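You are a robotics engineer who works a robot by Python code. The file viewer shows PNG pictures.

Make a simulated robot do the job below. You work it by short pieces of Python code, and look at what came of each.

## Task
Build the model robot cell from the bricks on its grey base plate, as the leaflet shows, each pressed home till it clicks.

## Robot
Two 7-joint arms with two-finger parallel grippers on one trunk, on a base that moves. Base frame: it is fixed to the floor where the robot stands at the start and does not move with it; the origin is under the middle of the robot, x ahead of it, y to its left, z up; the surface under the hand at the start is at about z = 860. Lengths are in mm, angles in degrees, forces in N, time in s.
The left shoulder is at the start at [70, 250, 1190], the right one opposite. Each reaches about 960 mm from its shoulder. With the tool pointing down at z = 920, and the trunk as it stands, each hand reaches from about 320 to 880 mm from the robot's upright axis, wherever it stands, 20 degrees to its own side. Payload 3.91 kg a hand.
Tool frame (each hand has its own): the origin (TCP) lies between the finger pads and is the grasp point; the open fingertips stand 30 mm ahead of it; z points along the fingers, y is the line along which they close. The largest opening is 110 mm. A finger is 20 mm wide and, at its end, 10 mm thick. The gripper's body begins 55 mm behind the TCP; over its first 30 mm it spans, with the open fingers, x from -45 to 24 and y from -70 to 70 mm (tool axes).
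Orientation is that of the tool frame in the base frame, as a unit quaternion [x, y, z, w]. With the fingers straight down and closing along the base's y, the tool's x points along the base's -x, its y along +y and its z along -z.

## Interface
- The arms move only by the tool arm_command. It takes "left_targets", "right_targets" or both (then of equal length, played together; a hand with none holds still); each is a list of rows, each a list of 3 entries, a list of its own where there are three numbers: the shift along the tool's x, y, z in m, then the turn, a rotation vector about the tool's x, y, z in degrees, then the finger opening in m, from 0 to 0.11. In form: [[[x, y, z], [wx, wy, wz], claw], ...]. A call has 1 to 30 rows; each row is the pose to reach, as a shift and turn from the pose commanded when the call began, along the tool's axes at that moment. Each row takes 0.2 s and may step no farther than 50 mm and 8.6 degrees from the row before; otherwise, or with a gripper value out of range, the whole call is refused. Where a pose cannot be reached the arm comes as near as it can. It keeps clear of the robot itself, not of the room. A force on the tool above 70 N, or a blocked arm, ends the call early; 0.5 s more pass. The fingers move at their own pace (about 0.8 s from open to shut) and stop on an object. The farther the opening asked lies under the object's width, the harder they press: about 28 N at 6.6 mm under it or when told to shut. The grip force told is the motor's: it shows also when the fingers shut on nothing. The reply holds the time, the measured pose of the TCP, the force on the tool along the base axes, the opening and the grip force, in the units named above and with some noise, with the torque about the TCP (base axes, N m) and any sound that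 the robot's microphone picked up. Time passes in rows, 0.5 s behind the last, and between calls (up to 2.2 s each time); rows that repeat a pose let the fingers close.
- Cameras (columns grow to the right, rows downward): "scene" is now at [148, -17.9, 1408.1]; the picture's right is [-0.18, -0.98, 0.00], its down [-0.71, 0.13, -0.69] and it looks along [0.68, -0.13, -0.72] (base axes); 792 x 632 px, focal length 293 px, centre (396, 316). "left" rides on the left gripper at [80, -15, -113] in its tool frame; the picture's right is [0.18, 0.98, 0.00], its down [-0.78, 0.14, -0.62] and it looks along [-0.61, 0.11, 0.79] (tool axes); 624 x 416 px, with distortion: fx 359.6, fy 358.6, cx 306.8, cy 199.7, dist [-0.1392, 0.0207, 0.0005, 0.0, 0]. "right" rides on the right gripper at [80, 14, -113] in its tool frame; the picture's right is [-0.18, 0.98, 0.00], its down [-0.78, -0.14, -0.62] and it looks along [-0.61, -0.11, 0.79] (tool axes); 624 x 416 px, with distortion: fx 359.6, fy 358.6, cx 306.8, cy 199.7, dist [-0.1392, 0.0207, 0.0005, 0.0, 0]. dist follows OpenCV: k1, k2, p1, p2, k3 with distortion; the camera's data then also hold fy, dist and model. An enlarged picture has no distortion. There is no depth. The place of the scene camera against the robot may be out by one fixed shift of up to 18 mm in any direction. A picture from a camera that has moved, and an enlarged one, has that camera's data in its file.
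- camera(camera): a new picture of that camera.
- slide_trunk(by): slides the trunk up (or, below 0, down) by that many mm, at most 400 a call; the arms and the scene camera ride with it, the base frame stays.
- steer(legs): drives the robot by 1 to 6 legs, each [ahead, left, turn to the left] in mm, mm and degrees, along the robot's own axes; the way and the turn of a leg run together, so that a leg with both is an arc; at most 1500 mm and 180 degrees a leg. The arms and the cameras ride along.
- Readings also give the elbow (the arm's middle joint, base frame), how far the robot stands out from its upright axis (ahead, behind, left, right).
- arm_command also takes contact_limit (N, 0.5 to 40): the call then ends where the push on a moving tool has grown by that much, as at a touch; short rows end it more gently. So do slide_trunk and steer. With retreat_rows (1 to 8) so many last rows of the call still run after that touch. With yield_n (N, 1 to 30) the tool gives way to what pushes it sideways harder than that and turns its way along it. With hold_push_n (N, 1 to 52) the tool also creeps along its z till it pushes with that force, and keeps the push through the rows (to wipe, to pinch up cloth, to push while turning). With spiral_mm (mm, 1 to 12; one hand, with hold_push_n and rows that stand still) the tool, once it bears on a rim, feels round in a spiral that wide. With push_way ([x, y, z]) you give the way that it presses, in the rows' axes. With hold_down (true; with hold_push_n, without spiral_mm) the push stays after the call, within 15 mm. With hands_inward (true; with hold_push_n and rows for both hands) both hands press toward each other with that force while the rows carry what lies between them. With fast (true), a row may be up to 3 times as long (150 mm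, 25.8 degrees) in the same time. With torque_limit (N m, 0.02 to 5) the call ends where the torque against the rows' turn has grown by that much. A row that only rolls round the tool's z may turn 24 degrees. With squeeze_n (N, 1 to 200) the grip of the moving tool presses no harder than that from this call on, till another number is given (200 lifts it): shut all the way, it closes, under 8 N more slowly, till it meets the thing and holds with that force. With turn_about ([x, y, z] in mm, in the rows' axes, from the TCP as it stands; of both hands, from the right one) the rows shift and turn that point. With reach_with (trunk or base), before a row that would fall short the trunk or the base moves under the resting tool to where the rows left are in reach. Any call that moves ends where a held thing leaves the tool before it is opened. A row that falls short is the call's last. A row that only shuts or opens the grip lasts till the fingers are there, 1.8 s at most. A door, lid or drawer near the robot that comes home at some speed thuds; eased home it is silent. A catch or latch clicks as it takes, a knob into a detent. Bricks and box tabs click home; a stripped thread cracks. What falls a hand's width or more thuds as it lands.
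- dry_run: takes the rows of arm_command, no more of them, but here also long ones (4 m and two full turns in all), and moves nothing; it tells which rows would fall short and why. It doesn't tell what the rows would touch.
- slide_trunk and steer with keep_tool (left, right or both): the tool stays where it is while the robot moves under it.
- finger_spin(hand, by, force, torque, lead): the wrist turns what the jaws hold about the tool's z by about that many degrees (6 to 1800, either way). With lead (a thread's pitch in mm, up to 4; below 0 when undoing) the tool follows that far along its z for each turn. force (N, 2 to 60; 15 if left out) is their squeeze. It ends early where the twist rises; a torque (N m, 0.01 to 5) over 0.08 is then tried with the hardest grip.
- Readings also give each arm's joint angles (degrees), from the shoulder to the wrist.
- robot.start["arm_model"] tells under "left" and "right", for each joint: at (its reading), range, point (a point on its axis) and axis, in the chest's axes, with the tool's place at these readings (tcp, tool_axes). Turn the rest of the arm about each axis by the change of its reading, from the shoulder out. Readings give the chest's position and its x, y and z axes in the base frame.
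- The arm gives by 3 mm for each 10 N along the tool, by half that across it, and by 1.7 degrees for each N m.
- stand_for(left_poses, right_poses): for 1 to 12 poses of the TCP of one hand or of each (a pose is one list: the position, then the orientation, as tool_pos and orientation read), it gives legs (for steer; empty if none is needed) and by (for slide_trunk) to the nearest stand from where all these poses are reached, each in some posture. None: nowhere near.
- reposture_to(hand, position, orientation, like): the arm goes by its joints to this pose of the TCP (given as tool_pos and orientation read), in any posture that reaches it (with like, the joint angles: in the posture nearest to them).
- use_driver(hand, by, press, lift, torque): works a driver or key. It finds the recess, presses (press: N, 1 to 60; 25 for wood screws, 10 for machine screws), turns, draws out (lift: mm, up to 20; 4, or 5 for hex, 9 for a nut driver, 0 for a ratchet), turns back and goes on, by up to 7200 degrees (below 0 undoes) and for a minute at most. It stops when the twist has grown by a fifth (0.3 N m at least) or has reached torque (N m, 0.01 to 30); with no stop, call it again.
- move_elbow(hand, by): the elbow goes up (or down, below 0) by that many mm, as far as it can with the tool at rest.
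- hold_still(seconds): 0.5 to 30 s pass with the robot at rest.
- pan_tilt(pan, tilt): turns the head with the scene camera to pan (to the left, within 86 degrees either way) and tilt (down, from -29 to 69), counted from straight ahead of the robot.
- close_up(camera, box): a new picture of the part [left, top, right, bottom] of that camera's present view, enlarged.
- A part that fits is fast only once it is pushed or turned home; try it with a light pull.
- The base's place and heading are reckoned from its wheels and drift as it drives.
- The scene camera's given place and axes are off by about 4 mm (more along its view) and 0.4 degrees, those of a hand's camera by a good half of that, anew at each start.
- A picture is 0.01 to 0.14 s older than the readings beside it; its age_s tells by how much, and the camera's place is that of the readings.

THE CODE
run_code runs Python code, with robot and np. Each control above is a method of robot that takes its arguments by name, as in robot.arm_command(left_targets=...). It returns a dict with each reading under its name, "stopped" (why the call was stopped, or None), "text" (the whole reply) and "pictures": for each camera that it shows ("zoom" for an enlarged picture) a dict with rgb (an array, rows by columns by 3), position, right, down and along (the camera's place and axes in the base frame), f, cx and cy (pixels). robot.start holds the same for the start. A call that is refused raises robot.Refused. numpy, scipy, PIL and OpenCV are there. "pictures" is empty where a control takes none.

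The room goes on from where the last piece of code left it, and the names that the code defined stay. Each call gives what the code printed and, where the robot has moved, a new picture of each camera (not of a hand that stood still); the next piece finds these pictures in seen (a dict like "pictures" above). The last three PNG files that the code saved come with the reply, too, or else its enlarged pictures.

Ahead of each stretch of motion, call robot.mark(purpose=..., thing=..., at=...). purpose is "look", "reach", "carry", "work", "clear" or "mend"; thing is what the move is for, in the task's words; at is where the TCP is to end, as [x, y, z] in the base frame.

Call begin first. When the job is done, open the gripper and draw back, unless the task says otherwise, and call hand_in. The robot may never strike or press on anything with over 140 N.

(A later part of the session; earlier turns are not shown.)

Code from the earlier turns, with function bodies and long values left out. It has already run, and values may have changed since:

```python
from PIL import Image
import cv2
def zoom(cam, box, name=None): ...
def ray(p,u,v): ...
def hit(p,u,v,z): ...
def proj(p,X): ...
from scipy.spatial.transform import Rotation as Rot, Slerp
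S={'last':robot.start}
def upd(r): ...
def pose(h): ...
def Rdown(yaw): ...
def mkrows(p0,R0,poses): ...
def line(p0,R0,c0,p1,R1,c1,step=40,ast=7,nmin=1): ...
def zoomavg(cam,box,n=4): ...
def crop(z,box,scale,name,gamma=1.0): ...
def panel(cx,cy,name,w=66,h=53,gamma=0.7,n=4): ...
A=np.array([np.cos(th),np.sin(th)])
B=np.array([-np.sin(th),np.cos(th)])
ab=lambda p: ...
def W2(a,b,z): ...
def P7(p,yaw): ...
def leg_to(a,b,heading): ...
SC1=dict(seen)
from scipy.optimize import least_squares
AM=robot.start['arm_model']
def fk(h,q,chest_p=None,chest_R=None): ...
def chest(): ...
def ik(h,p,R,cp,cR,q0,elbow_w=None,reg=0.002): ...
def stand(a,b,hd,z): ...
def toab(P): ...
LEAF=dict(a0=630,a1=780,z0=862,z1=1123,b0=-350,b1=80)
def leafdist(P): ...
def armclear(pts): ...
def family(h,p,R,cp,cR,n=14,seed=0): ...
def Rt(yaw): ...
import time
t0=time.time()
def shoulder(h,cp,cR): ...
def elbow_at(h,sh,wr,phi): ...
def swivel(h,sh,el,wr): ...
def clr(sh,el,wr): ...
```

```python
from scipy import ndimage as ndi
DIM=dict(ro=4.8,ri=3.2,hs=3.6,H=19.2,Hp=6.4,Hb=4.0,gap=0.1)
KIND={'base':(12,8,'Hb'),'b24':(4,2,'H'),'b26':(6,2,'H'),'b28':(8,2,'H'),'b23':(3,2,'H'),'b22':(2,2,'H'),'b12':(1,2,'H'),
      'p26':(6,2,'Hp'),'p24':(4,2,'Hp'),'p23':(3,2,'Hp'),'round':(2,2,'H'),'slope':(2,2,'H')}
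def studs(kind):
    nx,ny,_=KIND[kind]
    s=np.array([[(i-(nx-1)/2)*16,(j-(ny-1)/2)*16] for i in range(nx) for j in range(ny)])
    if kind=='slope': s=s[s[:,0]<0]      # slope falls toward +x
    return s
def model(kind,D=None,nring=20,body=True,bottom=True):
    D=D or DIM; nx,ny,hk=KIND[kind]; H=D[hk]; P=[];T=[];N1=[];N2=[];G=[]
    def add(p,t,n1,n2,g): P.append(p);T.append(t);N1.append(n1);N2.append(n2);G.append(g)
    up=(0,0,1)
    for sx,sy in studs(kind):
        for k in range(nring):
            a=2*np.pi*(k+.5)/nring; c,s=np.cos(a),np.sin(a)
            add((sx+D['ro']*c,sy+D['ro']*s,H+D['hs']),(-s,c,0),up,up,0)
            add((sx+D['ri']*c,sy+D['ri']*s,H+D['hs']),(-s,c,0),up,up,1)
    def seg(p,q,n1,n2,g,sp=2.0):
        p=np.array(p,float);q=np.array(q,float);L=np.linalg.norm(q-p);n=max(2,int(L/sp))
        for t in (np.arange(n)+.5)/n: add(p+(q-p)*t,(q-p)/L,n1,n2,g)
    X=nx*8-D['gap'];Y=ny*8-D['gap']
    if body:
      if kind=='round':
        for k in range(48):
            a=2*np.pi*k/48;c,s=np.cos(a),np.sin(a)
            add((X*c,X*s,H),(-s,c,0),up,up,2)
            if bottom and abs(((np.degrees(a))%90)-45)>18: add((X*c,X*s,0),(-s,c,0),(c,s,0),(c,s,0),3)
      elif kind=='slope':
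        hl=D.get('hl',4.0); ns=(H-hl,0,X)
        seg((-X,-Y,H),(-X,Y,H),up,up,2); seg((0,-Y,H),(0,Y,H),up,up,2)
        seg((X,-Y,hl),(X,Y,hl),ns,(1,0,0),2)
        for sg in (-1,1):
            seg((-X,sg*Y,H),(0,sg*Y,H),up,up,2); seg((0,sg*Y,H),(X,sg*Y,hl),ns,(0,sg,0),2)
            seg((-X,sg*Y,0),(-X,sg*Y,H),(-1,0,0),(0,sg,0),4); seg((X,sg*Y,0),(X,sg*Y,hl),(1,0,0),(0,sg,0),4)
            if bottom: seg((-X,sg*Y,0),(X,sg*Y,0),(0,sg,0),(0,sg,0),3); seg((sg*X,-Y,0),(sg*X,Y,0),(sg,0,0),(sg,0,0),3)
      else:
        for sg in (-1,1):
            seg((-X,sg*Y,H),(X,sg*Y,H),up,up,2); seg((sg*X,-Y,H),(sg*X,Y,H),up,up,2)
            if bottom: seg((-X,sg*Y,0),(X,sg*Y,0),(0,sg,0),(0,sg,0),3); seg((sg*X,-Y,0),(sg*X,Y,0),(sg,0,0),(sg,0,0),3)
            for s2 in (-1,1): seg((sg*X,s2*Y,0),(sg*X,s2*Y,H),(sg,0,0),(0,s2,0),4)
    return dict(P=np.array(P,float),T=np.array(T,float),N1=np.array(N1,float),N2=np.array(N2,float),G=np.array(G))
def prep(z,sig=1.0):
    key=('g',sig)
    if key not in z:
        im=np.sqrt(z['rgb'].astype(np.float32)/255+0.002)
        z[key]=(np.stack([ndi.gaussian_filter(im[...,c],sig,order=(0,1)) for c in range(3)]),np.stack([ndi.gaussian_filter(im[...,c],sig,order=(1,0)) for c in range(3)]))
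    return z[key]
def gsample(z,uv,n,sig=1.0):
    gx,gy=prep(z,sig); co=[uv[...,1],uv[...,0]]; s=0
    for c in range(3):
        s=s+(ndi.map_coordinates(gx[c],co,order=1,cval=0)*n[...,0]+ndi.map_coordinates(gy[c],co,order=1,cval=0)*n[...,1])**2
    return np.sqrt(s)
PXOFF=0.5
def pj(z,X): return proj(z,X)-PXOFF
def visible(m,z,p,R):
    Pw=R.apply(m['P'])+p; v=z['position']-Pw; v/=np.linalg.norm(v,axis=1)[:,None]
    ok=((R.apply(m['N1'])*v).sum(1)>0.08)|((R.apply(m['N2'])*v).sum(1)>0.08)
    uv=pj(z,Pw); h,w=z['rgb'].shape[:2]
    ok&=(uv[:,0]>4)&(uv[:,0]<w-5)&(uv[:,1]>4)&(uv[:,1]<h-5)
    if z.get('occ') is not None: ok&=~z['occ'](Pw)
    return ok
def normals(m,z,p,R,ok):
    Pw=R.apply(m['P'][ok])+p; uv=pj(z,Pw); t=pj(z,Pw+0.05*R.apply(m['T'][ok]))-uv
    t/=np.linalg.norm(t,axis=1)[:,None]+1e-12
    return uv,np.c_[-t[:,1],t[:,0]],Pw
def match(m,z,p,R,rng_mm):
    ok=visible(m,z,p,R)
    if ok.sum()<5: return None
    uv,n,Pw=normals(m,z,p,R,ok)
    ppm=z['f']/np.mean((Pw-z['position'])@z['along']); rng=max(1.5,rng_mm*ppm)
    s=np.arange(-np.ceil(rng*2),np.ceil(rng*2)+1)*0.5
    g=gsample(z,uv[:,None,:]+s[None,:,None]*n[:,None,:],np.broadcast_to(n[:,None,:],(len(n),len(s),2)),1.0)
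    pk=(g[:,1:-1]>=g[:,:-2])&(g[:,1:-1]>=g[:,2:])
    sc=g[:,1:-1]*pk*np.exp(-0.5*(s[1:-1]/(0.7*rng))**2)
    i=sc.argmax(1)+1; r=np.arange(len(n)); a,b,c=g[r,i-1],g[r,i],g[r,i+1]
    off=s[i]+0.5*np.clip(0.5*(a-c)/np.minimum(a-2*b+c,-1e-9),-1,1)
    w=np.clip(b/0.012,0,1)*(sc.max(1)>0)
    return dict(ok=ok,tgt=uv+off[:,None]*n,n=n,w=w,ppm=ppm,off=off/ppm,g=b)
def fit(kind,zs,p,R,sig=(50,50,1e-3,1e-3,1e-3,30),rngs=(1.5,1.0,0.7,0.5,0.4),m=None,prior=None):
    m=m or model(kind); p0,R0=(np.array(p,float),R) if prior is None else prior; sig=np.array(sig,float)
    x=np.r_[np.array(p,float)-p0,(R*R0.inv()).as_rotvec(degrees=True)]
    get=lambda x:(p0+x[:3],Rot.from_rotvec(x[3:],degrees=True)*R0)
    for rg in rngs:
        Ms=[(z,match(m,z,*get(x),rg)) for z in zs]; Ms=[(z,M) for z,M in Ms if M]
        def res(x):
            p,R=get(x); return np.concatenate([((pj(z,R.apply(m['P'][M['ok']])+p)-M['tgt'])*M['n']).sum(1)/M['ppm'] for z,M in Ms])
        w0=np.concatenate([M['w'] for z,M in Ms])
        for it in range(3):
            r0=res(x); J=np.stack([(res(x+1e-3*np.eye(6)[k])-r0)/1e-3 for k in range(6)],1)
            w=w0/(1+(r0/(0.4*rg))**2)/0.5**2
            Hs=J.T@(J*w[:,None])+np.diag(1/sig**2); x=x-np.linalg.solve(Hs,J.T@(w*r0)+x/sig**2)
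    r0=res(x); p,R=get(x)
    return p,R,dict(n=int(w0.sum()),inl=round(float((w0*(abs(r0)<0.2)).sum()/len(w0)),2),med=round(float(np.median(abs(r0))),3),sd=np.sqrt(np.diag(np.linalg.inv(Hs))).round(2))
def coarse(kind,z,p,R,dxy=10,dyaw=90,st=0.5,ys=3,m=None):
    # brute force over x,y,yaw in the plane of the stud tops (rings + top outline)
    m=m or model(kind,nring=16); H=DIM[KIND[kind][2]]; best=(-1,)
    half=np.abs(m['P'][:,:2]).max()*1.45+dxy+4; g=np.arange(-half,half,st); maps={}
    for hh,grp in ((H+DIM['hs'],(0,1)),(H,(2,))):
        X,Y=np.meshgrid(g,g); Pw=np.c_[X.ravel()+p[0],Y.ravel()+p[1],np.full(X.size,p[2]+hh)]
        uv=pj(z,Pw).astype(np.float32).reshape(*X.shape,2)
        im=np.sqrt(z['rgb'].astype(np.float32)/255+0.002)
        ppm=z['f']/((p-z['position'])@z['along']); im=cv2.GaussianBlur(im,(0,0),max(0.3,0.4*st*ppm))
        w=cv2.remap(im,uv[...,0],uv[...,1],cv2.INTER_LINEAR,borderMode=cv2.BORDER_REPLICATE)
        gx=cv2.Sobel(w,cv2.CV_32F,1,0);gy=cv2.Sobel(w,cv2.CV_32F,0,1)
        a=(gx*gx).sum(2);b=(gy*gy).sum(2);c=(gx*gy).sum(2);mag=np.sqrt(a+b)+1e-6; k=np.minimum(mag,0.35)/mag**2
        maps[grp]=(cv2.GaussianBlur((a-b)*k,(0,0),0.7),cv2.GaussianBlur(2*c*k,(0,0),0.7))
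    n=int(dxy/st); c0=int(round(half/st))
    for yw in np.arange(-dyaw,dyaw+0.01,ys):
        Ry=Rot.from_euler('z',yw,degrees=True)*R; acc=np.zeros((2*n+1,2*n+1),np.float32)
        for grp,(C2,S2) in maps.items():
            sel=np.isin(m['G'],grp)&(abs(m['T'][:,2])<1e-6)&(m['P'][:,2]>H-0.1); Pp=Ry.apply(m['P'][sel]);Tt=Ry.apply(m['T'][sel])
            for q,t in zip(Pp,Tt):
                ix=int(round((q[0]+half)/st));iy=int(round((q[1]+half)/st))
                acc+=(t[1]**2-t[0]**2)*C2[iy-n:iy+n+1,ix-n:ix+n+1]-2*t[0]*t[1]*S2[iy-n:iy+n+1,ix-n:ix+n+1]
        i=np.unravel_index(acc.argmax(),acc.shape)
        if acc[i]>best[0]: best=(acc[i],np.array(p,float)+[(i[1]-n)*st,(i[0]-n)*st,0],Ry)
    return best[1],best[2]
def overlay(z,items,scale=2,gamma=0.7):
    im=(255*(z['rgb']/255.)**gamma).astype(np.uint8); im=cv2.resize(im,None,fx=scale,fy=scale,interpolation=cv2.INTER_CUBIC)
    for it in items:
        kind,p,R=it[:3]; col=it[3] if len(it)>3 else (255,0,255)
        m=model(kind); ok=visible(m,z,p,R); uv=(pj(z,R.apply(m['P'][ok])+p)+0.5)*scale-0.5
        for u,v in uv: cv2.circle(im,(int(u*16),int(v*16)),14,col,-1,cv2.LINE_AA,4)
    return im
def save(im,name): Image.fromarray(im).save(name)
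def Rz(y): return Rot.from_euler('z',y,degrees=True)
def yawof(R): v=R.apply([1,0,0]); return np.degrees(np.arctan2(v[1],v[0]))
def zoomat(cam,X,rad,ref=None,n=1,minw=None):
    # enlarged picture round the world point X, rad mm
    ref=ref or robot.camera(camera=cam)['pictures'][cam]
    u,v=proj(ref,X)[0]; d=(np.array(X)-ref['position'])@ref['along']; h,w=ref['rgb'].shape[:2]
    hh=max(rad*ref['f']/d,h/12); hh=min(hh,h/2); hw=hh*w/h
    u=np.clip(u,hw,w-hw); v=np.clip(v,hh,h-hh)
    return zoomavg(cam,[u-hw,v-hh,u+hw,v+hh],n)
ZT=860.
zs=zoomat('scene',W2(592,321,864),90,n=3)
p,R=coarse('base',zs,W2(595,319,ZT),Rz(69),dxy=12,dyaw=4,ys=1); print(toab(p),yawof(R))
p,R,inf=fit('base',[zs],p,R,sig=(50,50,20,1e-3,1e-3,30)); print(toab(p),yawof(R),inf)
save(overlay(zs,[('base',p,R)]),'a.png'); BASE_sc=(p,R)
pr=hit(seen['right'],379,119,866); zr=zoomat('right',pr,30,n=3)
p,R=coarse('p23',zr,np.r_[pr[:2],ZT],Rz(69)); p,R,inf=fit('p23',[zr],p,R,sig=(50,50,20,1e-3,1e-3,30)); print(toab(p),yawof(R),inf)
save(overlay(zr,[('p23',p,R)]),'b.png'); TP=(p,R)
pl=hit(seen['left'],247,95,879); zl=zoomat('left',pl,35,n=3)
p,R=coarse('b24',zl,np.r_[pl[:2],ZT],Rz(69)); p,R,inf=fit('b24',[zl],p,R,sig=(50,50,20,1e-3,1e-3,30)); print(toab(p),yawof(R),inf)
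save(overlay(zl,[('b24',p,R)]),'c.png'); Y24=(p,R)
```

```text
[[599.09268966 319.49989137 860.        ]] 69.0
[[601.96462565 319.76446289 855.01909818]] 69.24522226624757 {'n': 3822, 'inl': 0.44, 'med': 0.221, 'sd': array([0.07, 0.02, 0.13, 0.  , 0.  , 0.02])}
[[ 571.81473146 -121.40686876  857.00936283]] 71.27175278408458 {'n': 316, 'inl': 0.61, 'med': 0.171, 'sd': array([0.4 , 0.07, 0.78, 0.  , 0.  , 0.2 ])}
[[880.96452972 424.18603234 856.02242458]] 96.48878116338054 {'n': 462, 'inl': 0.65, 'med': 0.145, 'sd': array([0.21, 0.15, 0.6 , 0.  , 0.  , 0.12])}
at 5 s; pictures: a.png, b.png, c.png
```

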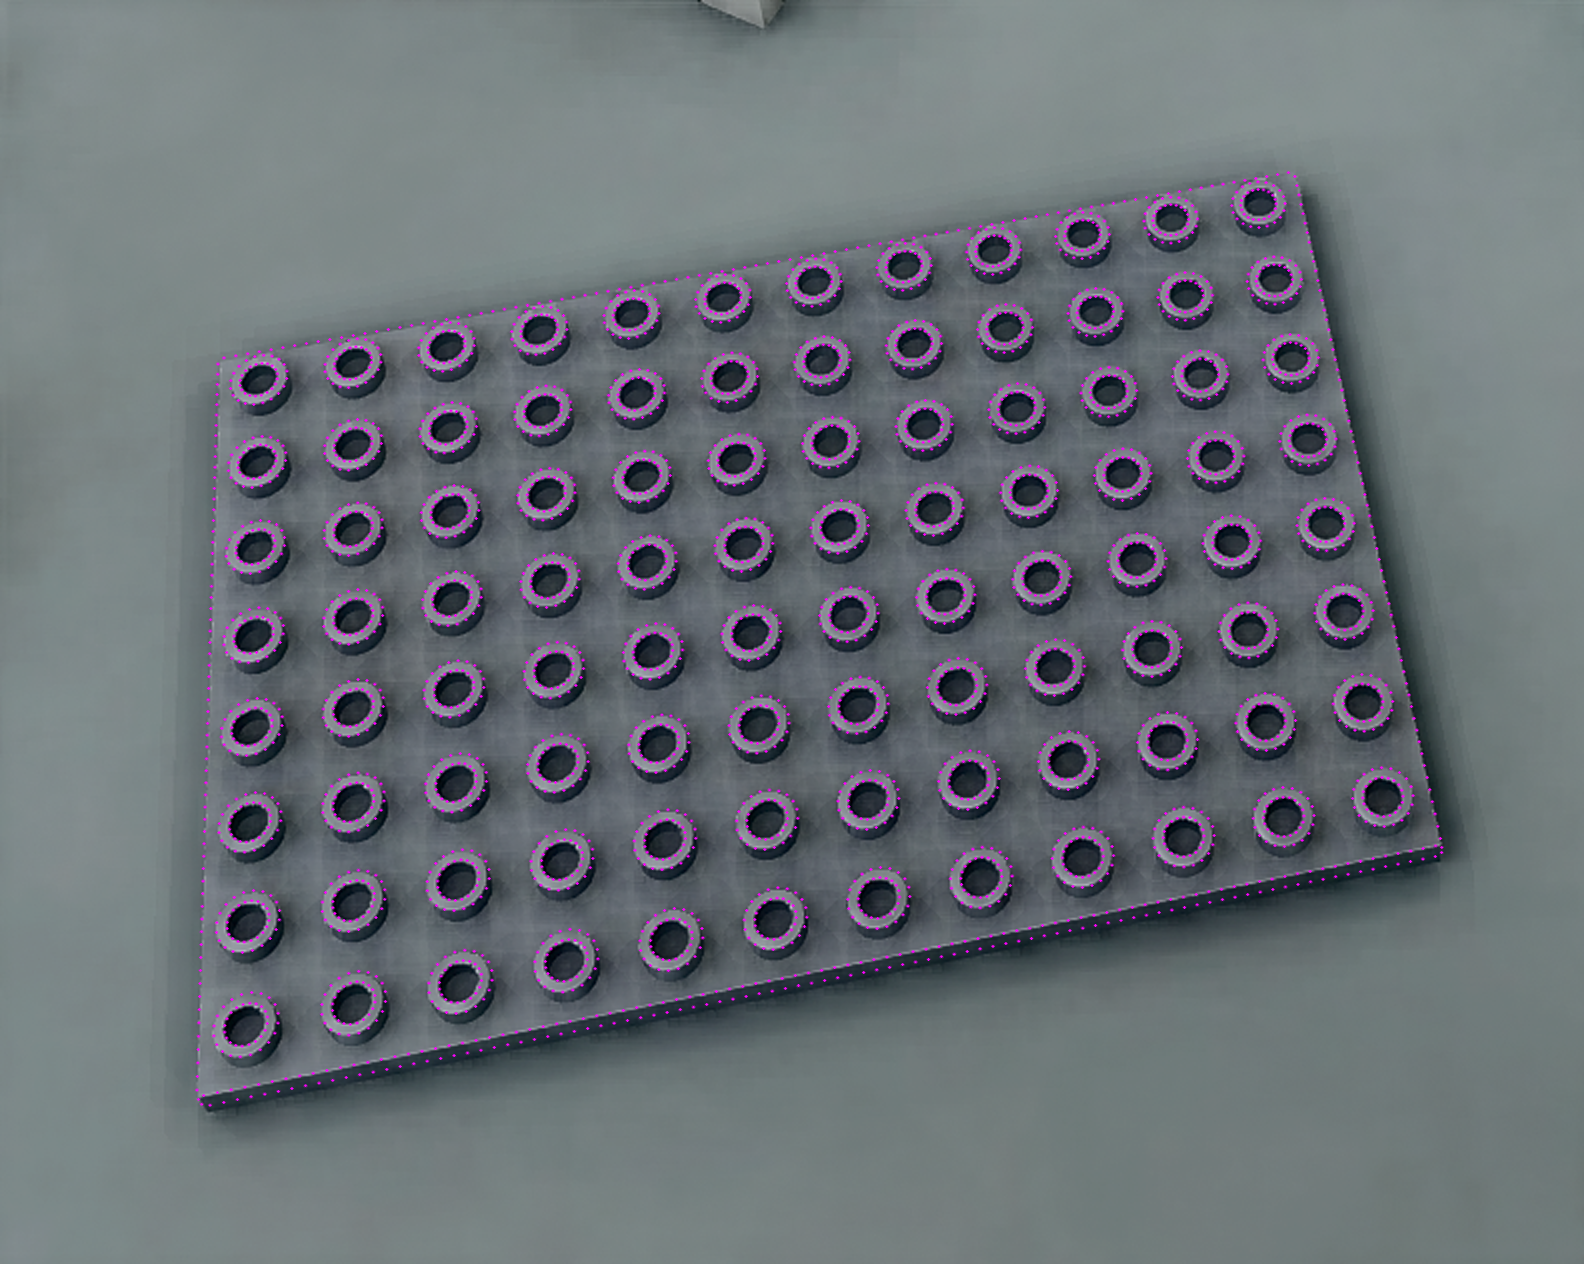

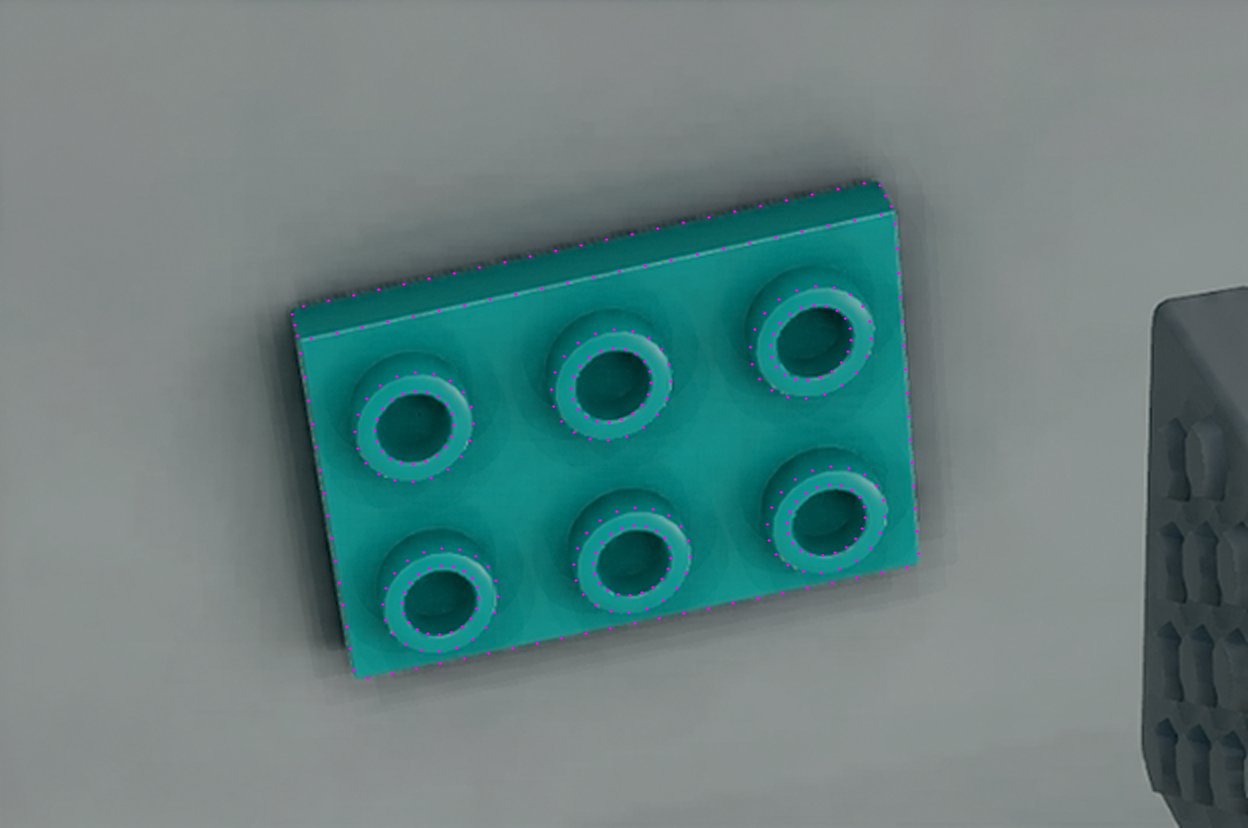

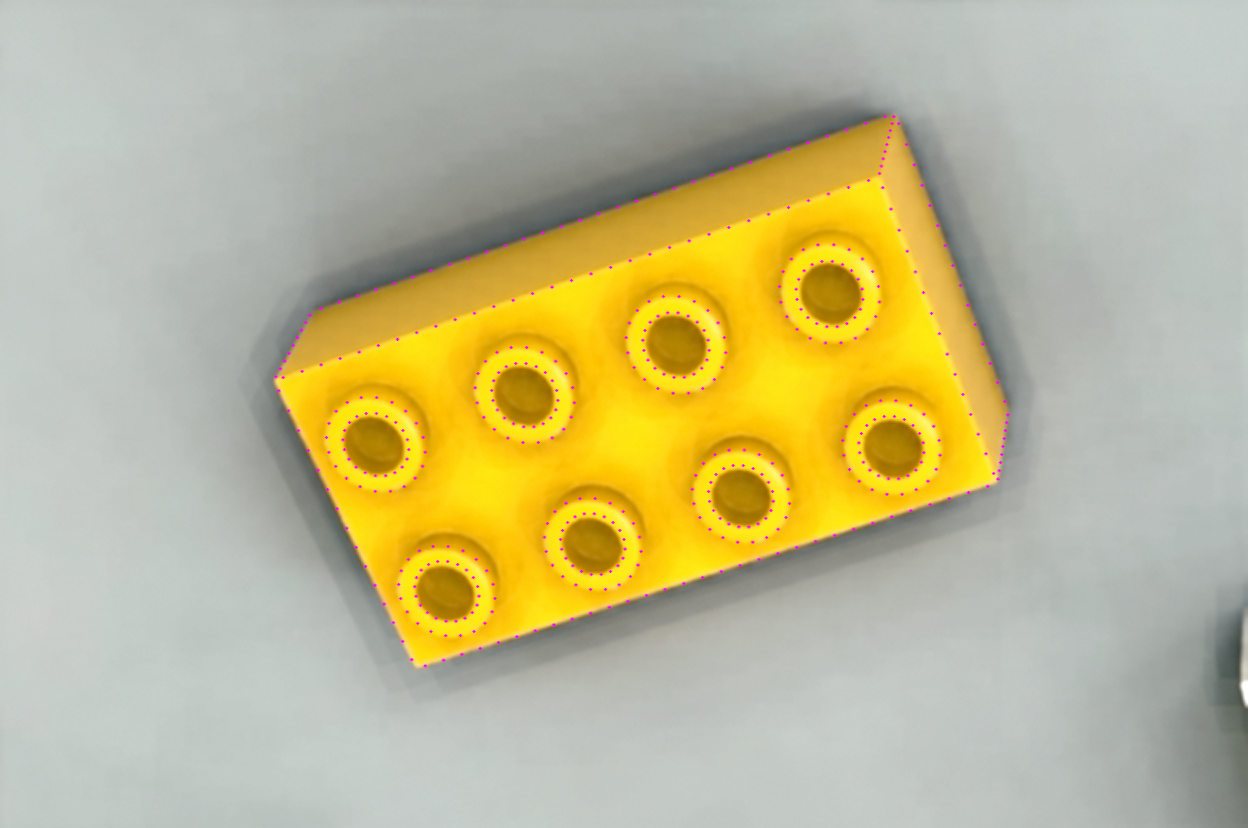

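```python
def fitdims(kind,z,p,R,keys):
    D=dict(DIM); x=np.r_[p,0,[D[k] for k in keys]]; R0=R
    def get(x):
        DD=dict(D); DD.update(dict(zip(keys,x[4:]))); return model(kind,DD),x[:3],Rz(x[3])*R0
    for rg in (1.0,0.8,0.6,0.5,0.4,0.4):
        m,p,R=get(x); M=match(m,z,p,R,rg); n0=len(m['P']); G=m['G']
        # keep the sampling fixed: linearise the model in its sizes
        dP=[]
        for k in keys:
            DD=dict(D); DD.update(dict(zip(keys,x[4:]))); DD[k]+=1e-4; m2=model(kind,DD)
            dP.append((m2['P']-m['P'])/1e-4 if len(m2['P'])==n0 else np.zeros_like(m['P']))
        x0=x.copy()
        def res(x):
            P=m['P']+sum(d*(a-b) for d,a,b in zip(dP,x[4:],x0[4:]))
            return ((pj(z,(Rz(x[3])*R0).apply(P[M['ok']])+x[:3])-M['tgt'])*M['n']).sum(1)/M['ppm']*np.sqrt(M['w'])
        s=least_squares(res,x,loss='cauchy',f_scale=0.3*rg,diff_step=None,x_scale=1.0); x=s.x
    return toab(x[:3]).round(2),round(yawof(Rz(x[3])*R0),2),dict(zip(keys,x[4:].round(2))),np.median(abs(s.fun)).round(3)
DIM.update(hs=4.3,ro=4.7,ri=3.0,Hb=6.4,Hp=6.41,H=19.21,gap=0.11)
print(fitdims('p23',zr,*TP,['ro','ri','hs','Hp','gap']))
print(fitdims('b24',zl,*Y24,['ro','ri','hs','H','gap']))
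print(fitdims('base',zs,BASE_sc[0]-[0,0,3],BASE_sc[1],['ro','ri','hs','Hb','gap']))
pl=hit(seen['left'],322,155,879); zw=zoomat('left',pl,75,n=3)
p,R=coarse('b28',zw,np.r_[pl[:2],857],Rz(-21),dyaw=30); p,R,inf=fit('b28',[zw],p,R,sig=(50,50,20,1e-3,1e-3,30)); W28=(p,R)
print(fitdims('b28',zw,p,R,['ro','ri','hs','H','gap']))
pr=hit(seen['right'],600,52,879); zd=zoomat('right',pr,40,n=3); save(zd['rgb'],'a.png')
```

```text
(array([[ 570.25, -121.71,  860.28]]), np.float64(71.2), {'ro': np.float64(4.6), 'ri': np.float64(2.96), 'hs': np.float64(4.27), 'Hp': np.float64(5.78), 'gap': np.float64(0.27)}, np.float64(0.027))
(array([[879.86, 424.49, 858.13]]), np.float64(96.49), {'ro': np.float64(4.7), 'ri': np.float64(2.87), 'hs': np.float64(3.35), 'H': np.float64(20.22), 'gap': np.float64(0.41)}, np.float64(0.025))
(array([[601.49, 319.76, 853.11]]), np.float64(69.26), {'ro': np.float64(4.59), 'ri': np.float64(2.93), 'hs': np.float64(4.22), 'Hb': np.float64(6.22), 'gap': np.float64(0.2)}, np.float64(0.087))
(array([[948.7 , 526.19, 860.76]]), np.float64(1.73), {'ro': np.float64(4.98), 'ri': np.float64(2.62), 'hs': np.float64(4.13), 'H': np.float64(17.52), 'gap': np.float64(-0.2)}, np.float64(0.061))
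at 5 s; pictures: a.png
```

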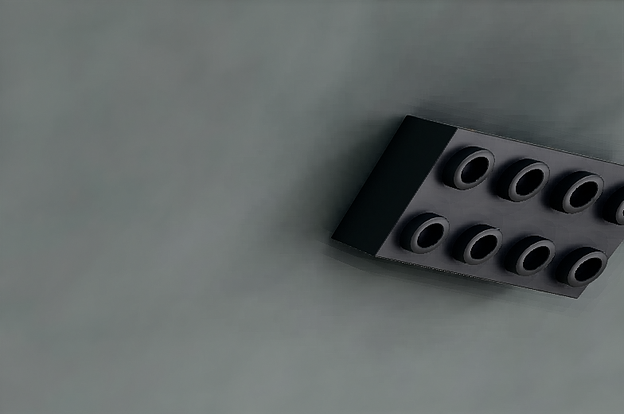

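```python
DIM.update(hs=4.35,ro=4.65,ri=2.95,Hb=6.4,Hp=6.4,H=19.2,gap=0.2)
CAMT={}
for h in ('left','right'):
    p,R=pose(h); c=seen[h]
    CAMT[h]=dict(pos=R.inv().apply(c['position']-p),right=R.inv().apply(c['right']),down=R.inv().apply(c['down']),along=R.inv().apply(c['along']))
    print(h,CAMT[h])
def campred(h,p,R):
    c=CAMT[h]; d={k:seen[h][k] for k in ('f','fy','cx','cy','dist')} if h in seen else dict(f=359.6,fy=358.6,cx=306.8,cy=199.7,dist=np.array([-0.1392,0.0207,0.0005,0,0]))
    d.update(position=p+R.apply(c['pos']),right=R.apply(c['right']),down=R.apply(c['down']),along=R.apply(c['along'])); return d
def tl(rx=0,ry=0): return Rot.from_rotvec([rx,ry,0],degrees=True)
pts_=[(a,b) for b in (0,-150,-300,-450) for a in (860,1000)]
for (a,b,z,yaw,rx,ry) in [(850,260,1150,-40,25,0),(860,260,1130,-35,30,0),(870,280,1130,-30,40,5),(860,260,1150,-45,20,-8)]:
    R=Rt(yaw)*tl(rx,ry); p=W2(a,b,z); c=campred('left',p,R)
    print((a,b,z,yaw,rx,ry),'cam',toab(c['position']).round(),'z',toab(R.apply([0,0,1])).round(2))
    print('  ',[(ab_,tuple(proj(c,W2(*ab_,870))[0].round().astype(int).tolist())) for ab_ in pts_])
    p0,R0=pose('left'); rows=mkrows(p0,R0,line(p0,R0,110,p,R,110)); print('  ',len(rows),robot.dry_run(left_targets=rows)['text'])
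```

```text
left {'pos': array([  77.95978949,  -13.97368654, -111.64003452]), 'right': array([ 0.1780668 ,  0.98400621, -0.00102243]), 'down': array([-0.77695668,  0.14002934, -0.61379993]), 'along': array([-0.60393707,  0.11008283,  0.78946339])}
right {'pos': array([  81.16072842,   13.52619382, -112.39234068]), 'right': array([-1.77469783e-01,  9.84181964e-01, -8.41078987e-04]), 'down': array([-0.7747991 , -0.14026616, -0.61644216]), 'along': array([-0.60676799, -0.10863732,  0.78740516])}
(850, 260, 1150, -40, 25, 0) cam [[ 812.  337. 1257.]] z [[-0.27 -0.32 -0.91]]
   [((860, 0), (245, 140)), ((1000, 0), (290, 222)), ((860, -150), (182, 168)), ((1000, -150), (224, 236)), ((860, -300), (137, 188)), ((1000, -300), (176, 247)), ((860, -450), (104, 203)), ((1000, -450), (140, 254))]
   9 every row is in reach
(860, 260, 1130, -35, 30, 0) cam [[ 821.  341. 1234.]] z [[-0.29 -0.41 -0.87]]
   [((860, 0), (247, 125)), ((1000, 0), (285, 215)), ((860, -150), (183, 146)), ((1000, -150), (219, 221)), ((860, -300), (138, 161)), ((1000, -300), (171, 225)), ((860, -450), (105, 173)), ((1000, -450), (135, 228))]
   9 every row is in reach
(870, 280, 1130, -30, 40, 5) cam [[ 842.  369. 1230.]] z [[-0.39 -0.52 -0.76]]
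   [((860, 0), (268, 130)), ((1000, 0), (289, 222)), ((860, -150), (207, 141)), ((1000, -150), (228, 218)), ((860, -300), (165, 149)), ((1000, -300), (184, 215)), ((860, -450), (133, 156)), ((1000, -450), (151, 213))]
   10 every row is in reach
(860, 260, 1150, -45, 20, -8) cam [[ 811.  342. 1248.]] z [[-0.14 -0.34 -0.93]]
   [((860, 0), (236, 112)), ((1000, 0), (293, 188)), ((860, -150), (179, 147)), ((1000, -150), (231, 209)), ((860, -300), (138, 173)), ((1000, -300), (185, 225)), ((860, -450), (109, 192)), ((1000, -450), (152, 237))]
   10 every row is in reach
at 5 s; pictures: scene
```

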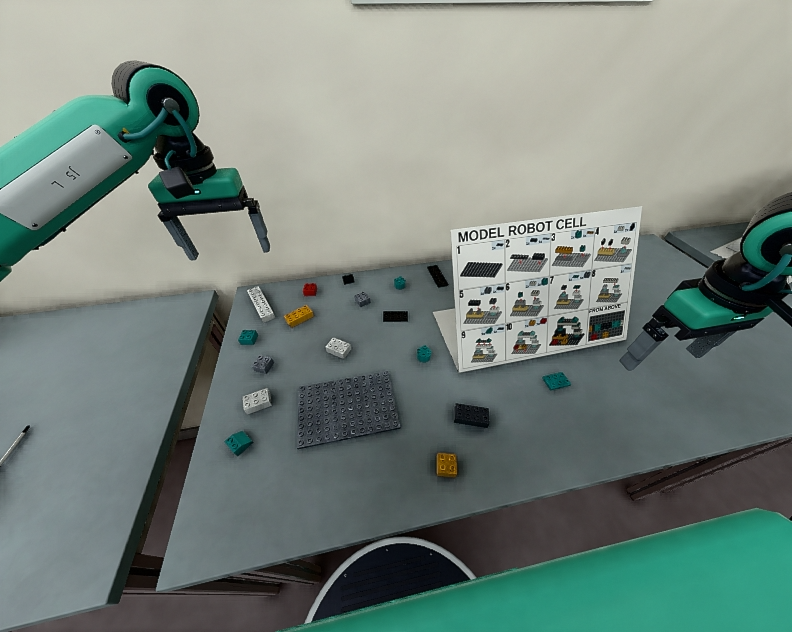

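```python
LOG=[]
def cmd(h,poses,p0R0=None,**kw):
    p0,R0=p0R0 or CMD[h]
    rows=mkrows(p0,R0,poses)
    r=upd(robot.arm_command(**{h+'_targets':rows},**kw))
    CMD[h]=(np.array(poses[-1][0],float),poses[-1][1]); CLAW[h]=poses[-1][2]
    LOG.append((h,CMD[h],{k:v for k,v in r.items() if k!='pictures'}))
    return r
def brief(h,r=None):
    r=r or S['last']; p,R=pose(h); cp,cR=chest(); pts=fk(h,r[h+'_joint angles'],cp,cR)[2]
    e=(R*CMD[h][1].inv()).as_rotvec(degrees=True)
    print(f"t={r['t']} {h} ab={toab(p)[0].round(1)} err={(toab(p)-toab(CMD[h][0]))[0].round(1)} rot_err={e.round(2)} F={r[h+'_ft_force']} T={r[h+'_ft_torque']} w={r[h+'_grip_width']} g={r[h+'_grasp_force']} q={r[h+'_joint angles']} elbow={toab(np.array(r[h+'_elbow']))[0].round()} swivel={swivel(h,pts[1],pts[3],pts[5]):.0f} leafclr={armclear(pts):.0f} stopped={r['stopped']}")
    extra=[l for l in r['text'].split('\n') if not l.startswith(('t:','left_','right_','trunk travel','robot x','stands out','chest','head pan'))]
    if extra: print('   ',extra)
CMD={h:pose(h) for h in ('left','right')}; CLAW={'left':110,'right':110}
R=Rt(-38)*tl(38,-8); p=W2(850,250,1130); c=campred('left',p,R)
print(toab(c['position']).round(),[(ab_,tuple(proj(c,W2(*ab_,870))[0].round().astype(int).tolist())) for ab_ in pts_])
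path=line(*CMD['left'],110,p,R,110); d=robot.dry_run(left_targets=mkrows(*CMD['left'],path))['text']; print(d)
if d.startswith('every'):
    robot.mark(purpose='look',thing='bricks behind the leaflet',at=p.tolist())
    r=cmd('left',path); brief('left')
    z=zoom('left',[130,40,400,220],'a.png')
```

```text
[[ 811.  349. 1215.]] [((860, 0), (303, 110)), ((1000, 0), (338, 200)), ((860, -150), (241, 128)), ((1000, -150), (274, 202)), ((860, -300), (199, 141)), ((1000, -300), (230, 203)), ((860, -450), (170, 151)), ((1000, -450), (197, 203))]
every row is in reach
t=7.8 left ab=[ 851.   248.2 1130.7] err=[ 1.  -1.8  0.7] rot_err=[ 0.2  -0.08 -0.08] F=[-0.6, -0.9, 0.0] T=[-0.02, 0.01, 0.03] w=109.9 g=0.1 q=[86.7, 10.0, -65.1, 57.5, -70.1, 93.1, -166.1] elbow=[ 634.  592. 1173.] swivel=113 leafclr=338 stopped=None
    ["left joints allow a turn about the tool's z of: [0.0, -360.0]"]
at 8 s; pictures: scene, left, a.png
```

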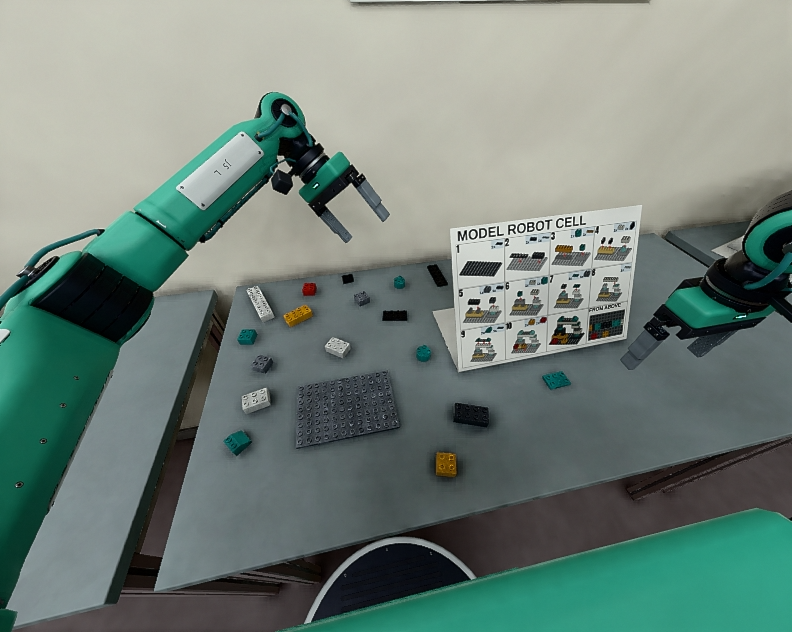

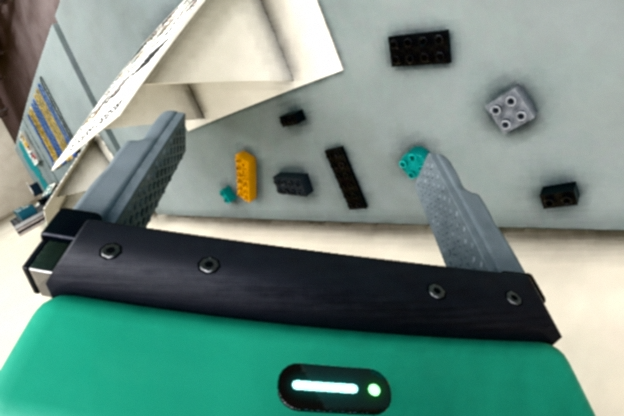

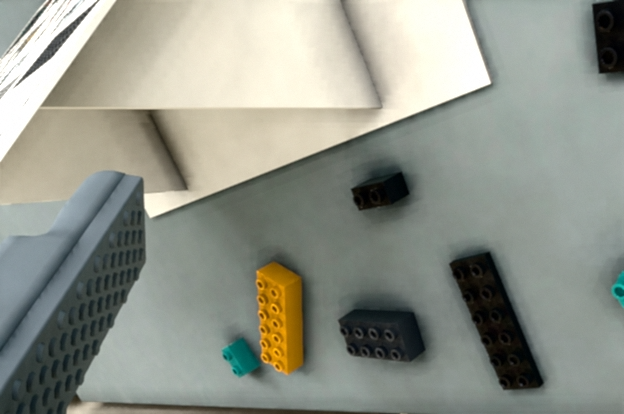

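```python
BR={}
def locate(name,kind,cam,uv,ref,dxy=8,n=2,z0=860,yaw0=-21,dyaw=None):
    H=DIM[KIND[kind][2]]; X=hit(ref,*uv,z0+H); rad=max(KIND[kind][0]*8+14,32)
    z=zoomat(cam,X,rad,ref=ref,n=n)
    dy=dyaw or {'slope':180,'b22':45,'round':45}.get(kind,90)
    p,R=coarse(kind,z,np.r_[X[:2],z0],Rz(yaw0),dxy=dxy,dyaw=dy)
    p,R,inf=fit(kind,[z],p,R,sig=(50,50,0.01,1e-3,1e-3,30))
    BR[name]=dict(kind=kind,p=p,R=R); print(name,kind,toab(p)[0].round(1),'yaw(table)',round(yawof(R)+21,1),inf['inl'],inf['med'])
    return cv2.resize(overlay(z,[(kind,p,R)],1),(312,208) if cam!='scene' else (264,211),interpolation=cv2.INTER_AREA)
def sheet(ims,ncol,name):
    while len(ims)%ncol: ims=ims+[np.zeros_like(ims[0])]
    save(np.vstack([np.hstack(ims[i:i+ncol]) for i in range(0,len(ims),ncol)]),name)
L=seen['left']; sc=seen['scene']; LOOK1=dict(seen)
ims=[locate(*a,'left',uv,L) for a,uv in [(('k26','p26'),(345,178)),(('y26','b26'),(243,177)),(('d24b','b24'),(291,185)),(('k12b','b12'),(288,120)),(('slopeB','slope'),(227,195)),(('k24p','p24'),(420,49)),(('gB','b22'),(508,110)),(('k12a','b12'),(560,198))]]
sheet(ims,4,'a.png')
ims=[locate(*a,'scene',uv,sc,z0=853.5) for a,uv in [(('d24a','b24'),(472,412)),(('rndA','round'),(423,351)),(('w23a','b23'),(337,345)),(('gA','b22'),(261,362)),(('w23b','b23'),(255,398)),(('rndB','round'),(400,280)),(('t23p','p23'),(556,380)),(('w28','b28'),(259,300)),(('slopeA','slope'),(236,439)),(('y22','b22'),(446,463)),(('red','b22'),(309,287)),(('k12a_sc','b12'),(348,277))]]
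sheet(ims,4,'b.png')
z=zoom('left',[195,165,265,215],'c.png')
for uv in [(165,217),(380,223),(600,229)]: print('back edge',ab(hit(L,*uv,860)))
for uv in [(342,70),(192,132)]: print('stand base',ab(hit(L,*uv,861)))
for uv in [(293,81),(205,118)]: print('flap foot',ab(hit(L,*uv,862)))
```

```text
k26 p26 [971.6  20.  860. ] yaw(table) 3.0 0.56 0.143
y26 b26 [ 949.1 -206.1  860. ] yaw(table) -34.2 0.65 0.147
d24b b24 [970.1 -88.4 860. ] yaw(table) 83.0 0.62 0.151
k12b b12 [867.5 -29.3 860. ] yaw(table) -2.4 0.75 0.114
slopeB slope [ 981.  -291.3  860. ] yaw(table) 102.6 0.52 0.19
k24p p24 [833.4 177.4 860. ] yaw(table) 78.3 0.75 0.111
gB b22 [909.4 253.3 860. ] yaw(table) 21.9 0.88 0.073
k12a b12 [1002.2  283.5  860. ] yaw(table) 8.0 0.75 0.077
d24a b24 [532.1  85.2 853.5] yaw(table) 68.9 0.85 0.096
rndA round [691.  136.7 853.5] yaw(table) 22.6 0.74 0.104
w23a b23 [747.7 326.7 853.5] yaw(table) 53.1 0.77 0.109
gA b22 [734.8 493.7 853.5] yaw(table) -26.5 0.78 0.109
w23b b23 [645.1 494.8 853.5] yaw(table) -77.4 0.77 0.097
rndB round [948.6 138.7 853.5] yaw(table) 25.3 0.58 0.167
t23p p23 [ 571.7 -124.9  853.5] yaw(table) -87.7 0.73 0.124
w28 b28 [938.5 521.1 853.5] yaw(table) 23.2 0.65 0.155
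slopeA slope [567.6 517.7 853.5] yaw(table) -49.4 0.57 0.158
y22 b22 [455.8 160.2 853.5] yaw(table) -16.3 0.88 0.076
red b22 [970.8 392.  853.5] yaw(table) -9.4 0.63 0.156
k12a_sc b12 [995.7 282.6 853.5] yaw(table) 7.9 0.45 0.223
back edge [1054. -757.]
back edge [1047.   48.]
back edge [1047.  316.]
stand base [828.  75.]
stand base [ 839. -336.]
flap foot [820.  -9.]
flap foot [ 823. -262.]
at 8 s; pictures: a.png, b.png, c.png
```

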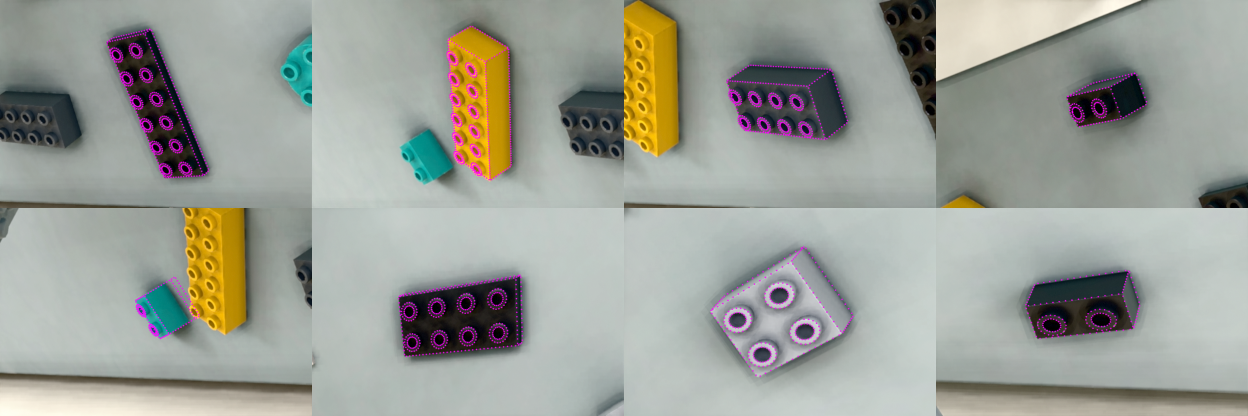

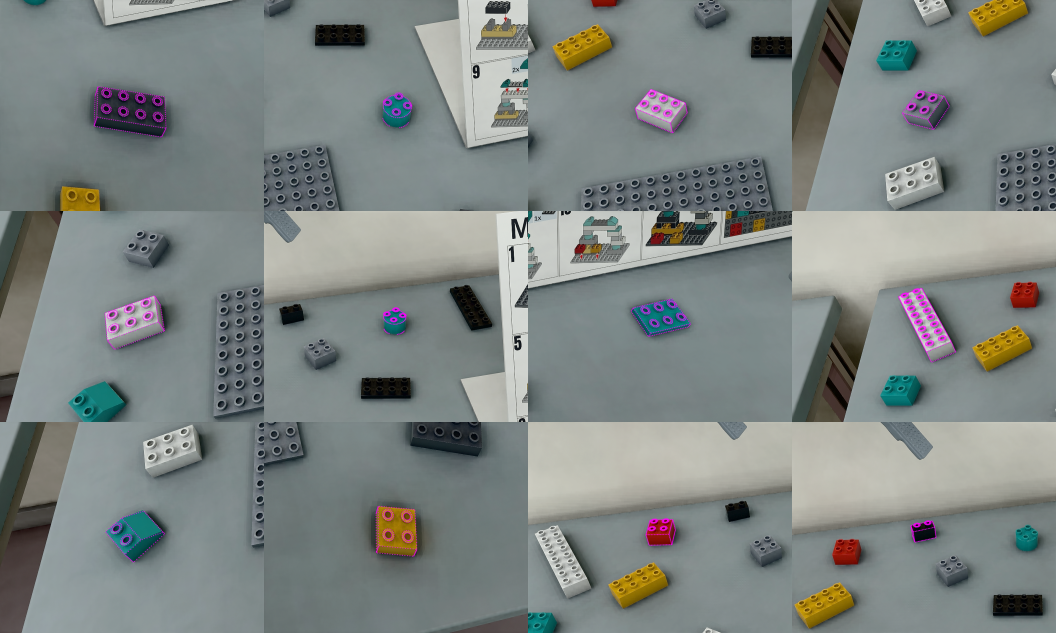

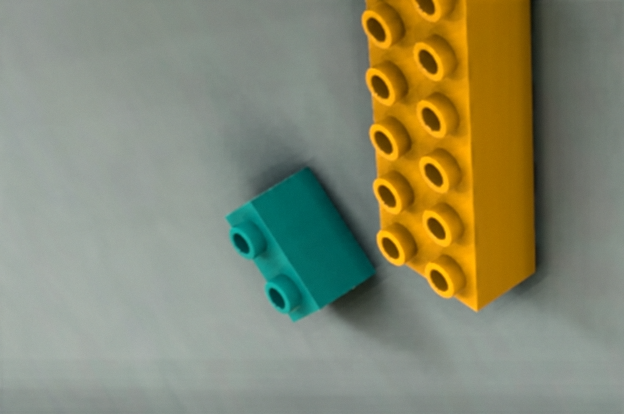

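```python
L1=SC1['left']
im=cv2.resize(L1['rgb'][40:240,360:500],None,fx=4,fy=4,interpolation=cv2.INTER_CUBIC); save(im,'a.png')
for uv in [(420,77),(445,81),(420,86),(445,90),(365,217),(300,210),(180,193)]: print(uv,ab(hit(L1,*uv,0)),ab(hit(L1,*uv,860)))
zg=zoom('scene',[250,80,415,250],'b.png')
zg2=zoom('scene',[600,185,792,385],'c.png')
# the picture frame on the wall, triangulated from the two stands
def tri(obs):
    Aa=np.zeros((3,3));bb=np.zeros(3)
    for z,uv in obs:
        d=ray(z,*uv); M=np.eye(3)-np.outer(d,d); Aa+=M; bb+=M@z['position']
    return np.linalg.solve(Aa,bb)
s0=robot.start['pictures']['scene']; s1=SC1['scene']
print('frame corner',toab(tri([(s0,(392,7)),(s1,(352,5))])).round(),toab(tri([(s0,(703,2)),(s1,(652,1))])).round())
print('table bl',toab(tri([(s0,(288,229)),(s1,(231,286))])).round())
print('leaflet tl',toab(tri([(s0,(428,200)),(s1,(451,230))])).round())
```

```text
(420, 77) [1066.  938.] [831. 615.]
(445, 81) [1062. 1035.] [830. 646.]
(420, 86) [1098.  949.] [842. 618.]
(445, 90) [1094. 1048.] [840. 650.]
(365, 217) [1741.  911.] [1046.  606.]
(300, 210) [1748.  608.] [1048.  510.]
(180, 193) [1738.   67.] [1045.  338.]
frame corner [[1034.  209. 1415.]] [[1046. -386. 1421.]]
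table bl [[1093.  641.  818.]]
leaflet tl [[ 774.   81. 1124.]]
at 8 s; pictures: a.png, b.png, c.png
```

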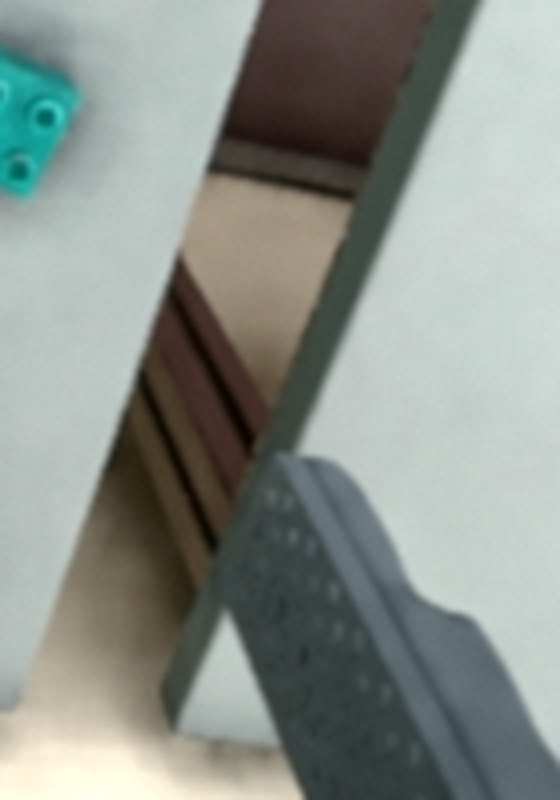

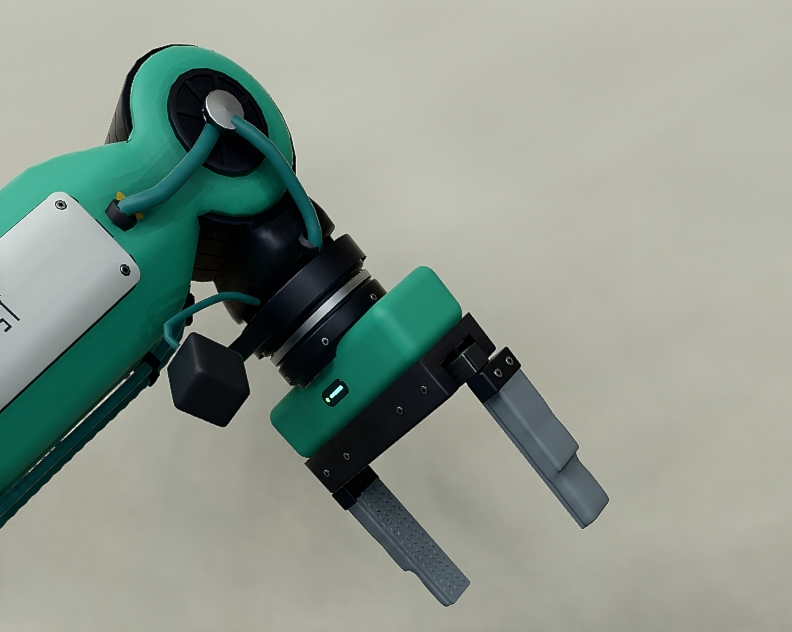

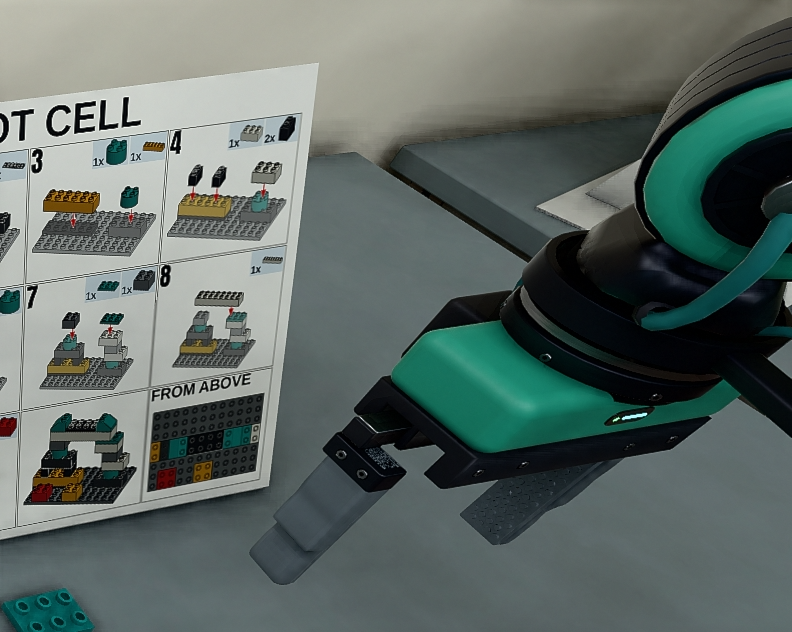

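```python
def rod(a,t):
    K=np.array([[0,-a[2],a[1]],[a[2],0,-a[0]],[-a[1],a[0],0]]); return np.eye(3)+np.sin(t)*K+(1-np.cos(t))*K@K
AMn={h:dict(P=np.array(AM[h]['point']),A=np.array(AM[h]['axis'])/np.linalg.norm(AM[h]['axis'],axis=1)[:,None],at=np.array(AM[h]['at']),tcp=np.array(AM[h]['tcp']),T=Rot.from_matrix(np.array(AM[h]['tool_axes']).T).as_matrix(),rg=np.array(AM[h]['range'])) for h in AM}
def fk(h,q,cp=np.zeros(3),cR=np.eye(3)):
    m=AMn[h]; R=cR.copy(); t=np.array(cp,float); pts=np.zeros((7,3)); axs=np.zeros((7,3)); dq=np.radians(np.array(q)-m['at'])
    for i in range(7):
        p=m['P'][i]; pts[i]=R@p+t; axs[i]=R@m['A'][i]; Ri=rod(m['A'][i],dq[i]); t=R@(p-Ri@p)+t; R=R@Ri
    return R@m['tcp']+t,R@m['T'],pts,axs
def ikstep(h,q,p,Rm,cp,cR,phi=None,it=25):
    q=np.array(q,float); rg=AMn[h]['rg']
    for k in range(it):
        tcp,T,pts,ax=fk(h,q,cp,cR); E=Rm@T.T
        w=Rot.from_matrix(E).as_rotvec(); e=np.r_[p-tcp,300*w]
        J=np.vstack([np.cross(ax,tcp-pts).T,300*ax.T])
        if phi is not None:
            s0=swivel(h,pts[1],pts[3],pts[5]); g=np.zeros(7)
            for i in range(4):
                el=pts[3]+1e-3*np.cross(ax[i],pts[3]-pts[i]); wr=pts[5]+1e-3*np.cross(ax[i],pts[5]-pts[i])
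                g[i]=np.radians((swivel(h,pts[1],el,wr)-s0+180)%360-180)/1e-3
            J=np.vstack([J,100*g]); e=np.r_[e,100*np.radians((phi-s0+180)%360-180)]
        if np.linalg.norm(e)<0.05: break
        dq=np.degrees(J.T@np.linalg.solve(J@J.T+25*np.eye(len(e)),e)); mx=abs(dq).max()
        q=np.clip(q+dq*min(1,20/mx),rg[:,0],rg[:,1])
    return q,np.linalg.norm(e)
def simpath(h,q,poses,cp,cR):
    out=[]
    for p,R,c in poses:
        q,e=ikstep(h,q,p,R.as_matrix(),cp,cR); pts=fk(h,q,cp,cR)[2]; out.append((q,e,swivel(h,pts[1],pts[3],pts[5]),armclear(pts)))
    return out
cp,cR=chest()
q0=[92.5,33.9,-70.6,87.6,-88.7,110.9,-125.7]; t0,T0,_,_=fk('left',q0,cp,cR)
o=simpath('left',q0,line(t0,Rot.from_matrix(T0),110,*CMD['left'],110,step=10,ast=2),cp,cR); print(o[-1], S['last']['left_joint angles'])
cp0,cR0=np.array(robot.start['chest position']),np.array(robot.start['chest axes']).T
q0=robot.start['right_joint angles']; t0,T0,_,_=fk('right',q0,cp0,cR0)
o=simpath('right',q0,line(t0,Rot.from_matrix(T0),110,np.array([340,-470,1060.]),Rdown(0),110,step=10),cp0,cR0); print(o[-1], S['last']['right_joint angles'])
sc=robot.camera(camera='scene')['pictures']['scene']
zz=zoom('scene',[0,60,410,387]); im=zz['rgb'].copy()
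tcp,T,pts,ax=fk('left',S['last']['left_joint angles'],cp,cR)
for a_,b_ in ((1,3),(3,5)):
  for t in np.linspace(0,1,9):
    X=pts[a_]+(pts[b_]-pts[a_])*t; d=(X-zz['position'])@zz['along']
    if d>100:
        u,v=proj(zz,X)[0]; cv2.circle(im,(int(u),int(v)),2,(255,0,255),-1)
        w=X-zz['position']; n=np.cross(w,pts[b_]-pts[a_]); n/=np.linalg.norm(n)
        for rr,col in ((50,(255,255,0)),(-50,(255,255,0)),(75,(255,0,0)),(-75,(255,0,0))):
            u,v=proj(zz,X+n*rr)[0]; cv2.circle(im,(int(u),int(v)),2,col,-1)
save(im,'a.png')
```

```text
(array([  84.10759244,    8.35041009,  -59.2831895 ,   55.97184205,
        -75.42267994,   96.19956057, -166.32768862]), np.float64(0.03558524862313416), np.float64(119.37558060410822), np.float64(340.2018121691367)) [86.7, 10.0, -65.1, 57.5, -70.1, 93.1, -166.1]
(array([  61.15367578,  102.45448297,  -53.76201115,  131.49551946,
        -80.24850787,   91.96771178, -148.86817875]), np.float64(0.034718494477675145), np.float64(88.53922717911817), np.float64(318.28241332473806)) [67.1, 102.7, -57.2, 132.5, -79.4, 94.3, -148.4]
at 8 s; pictures: a.png
```

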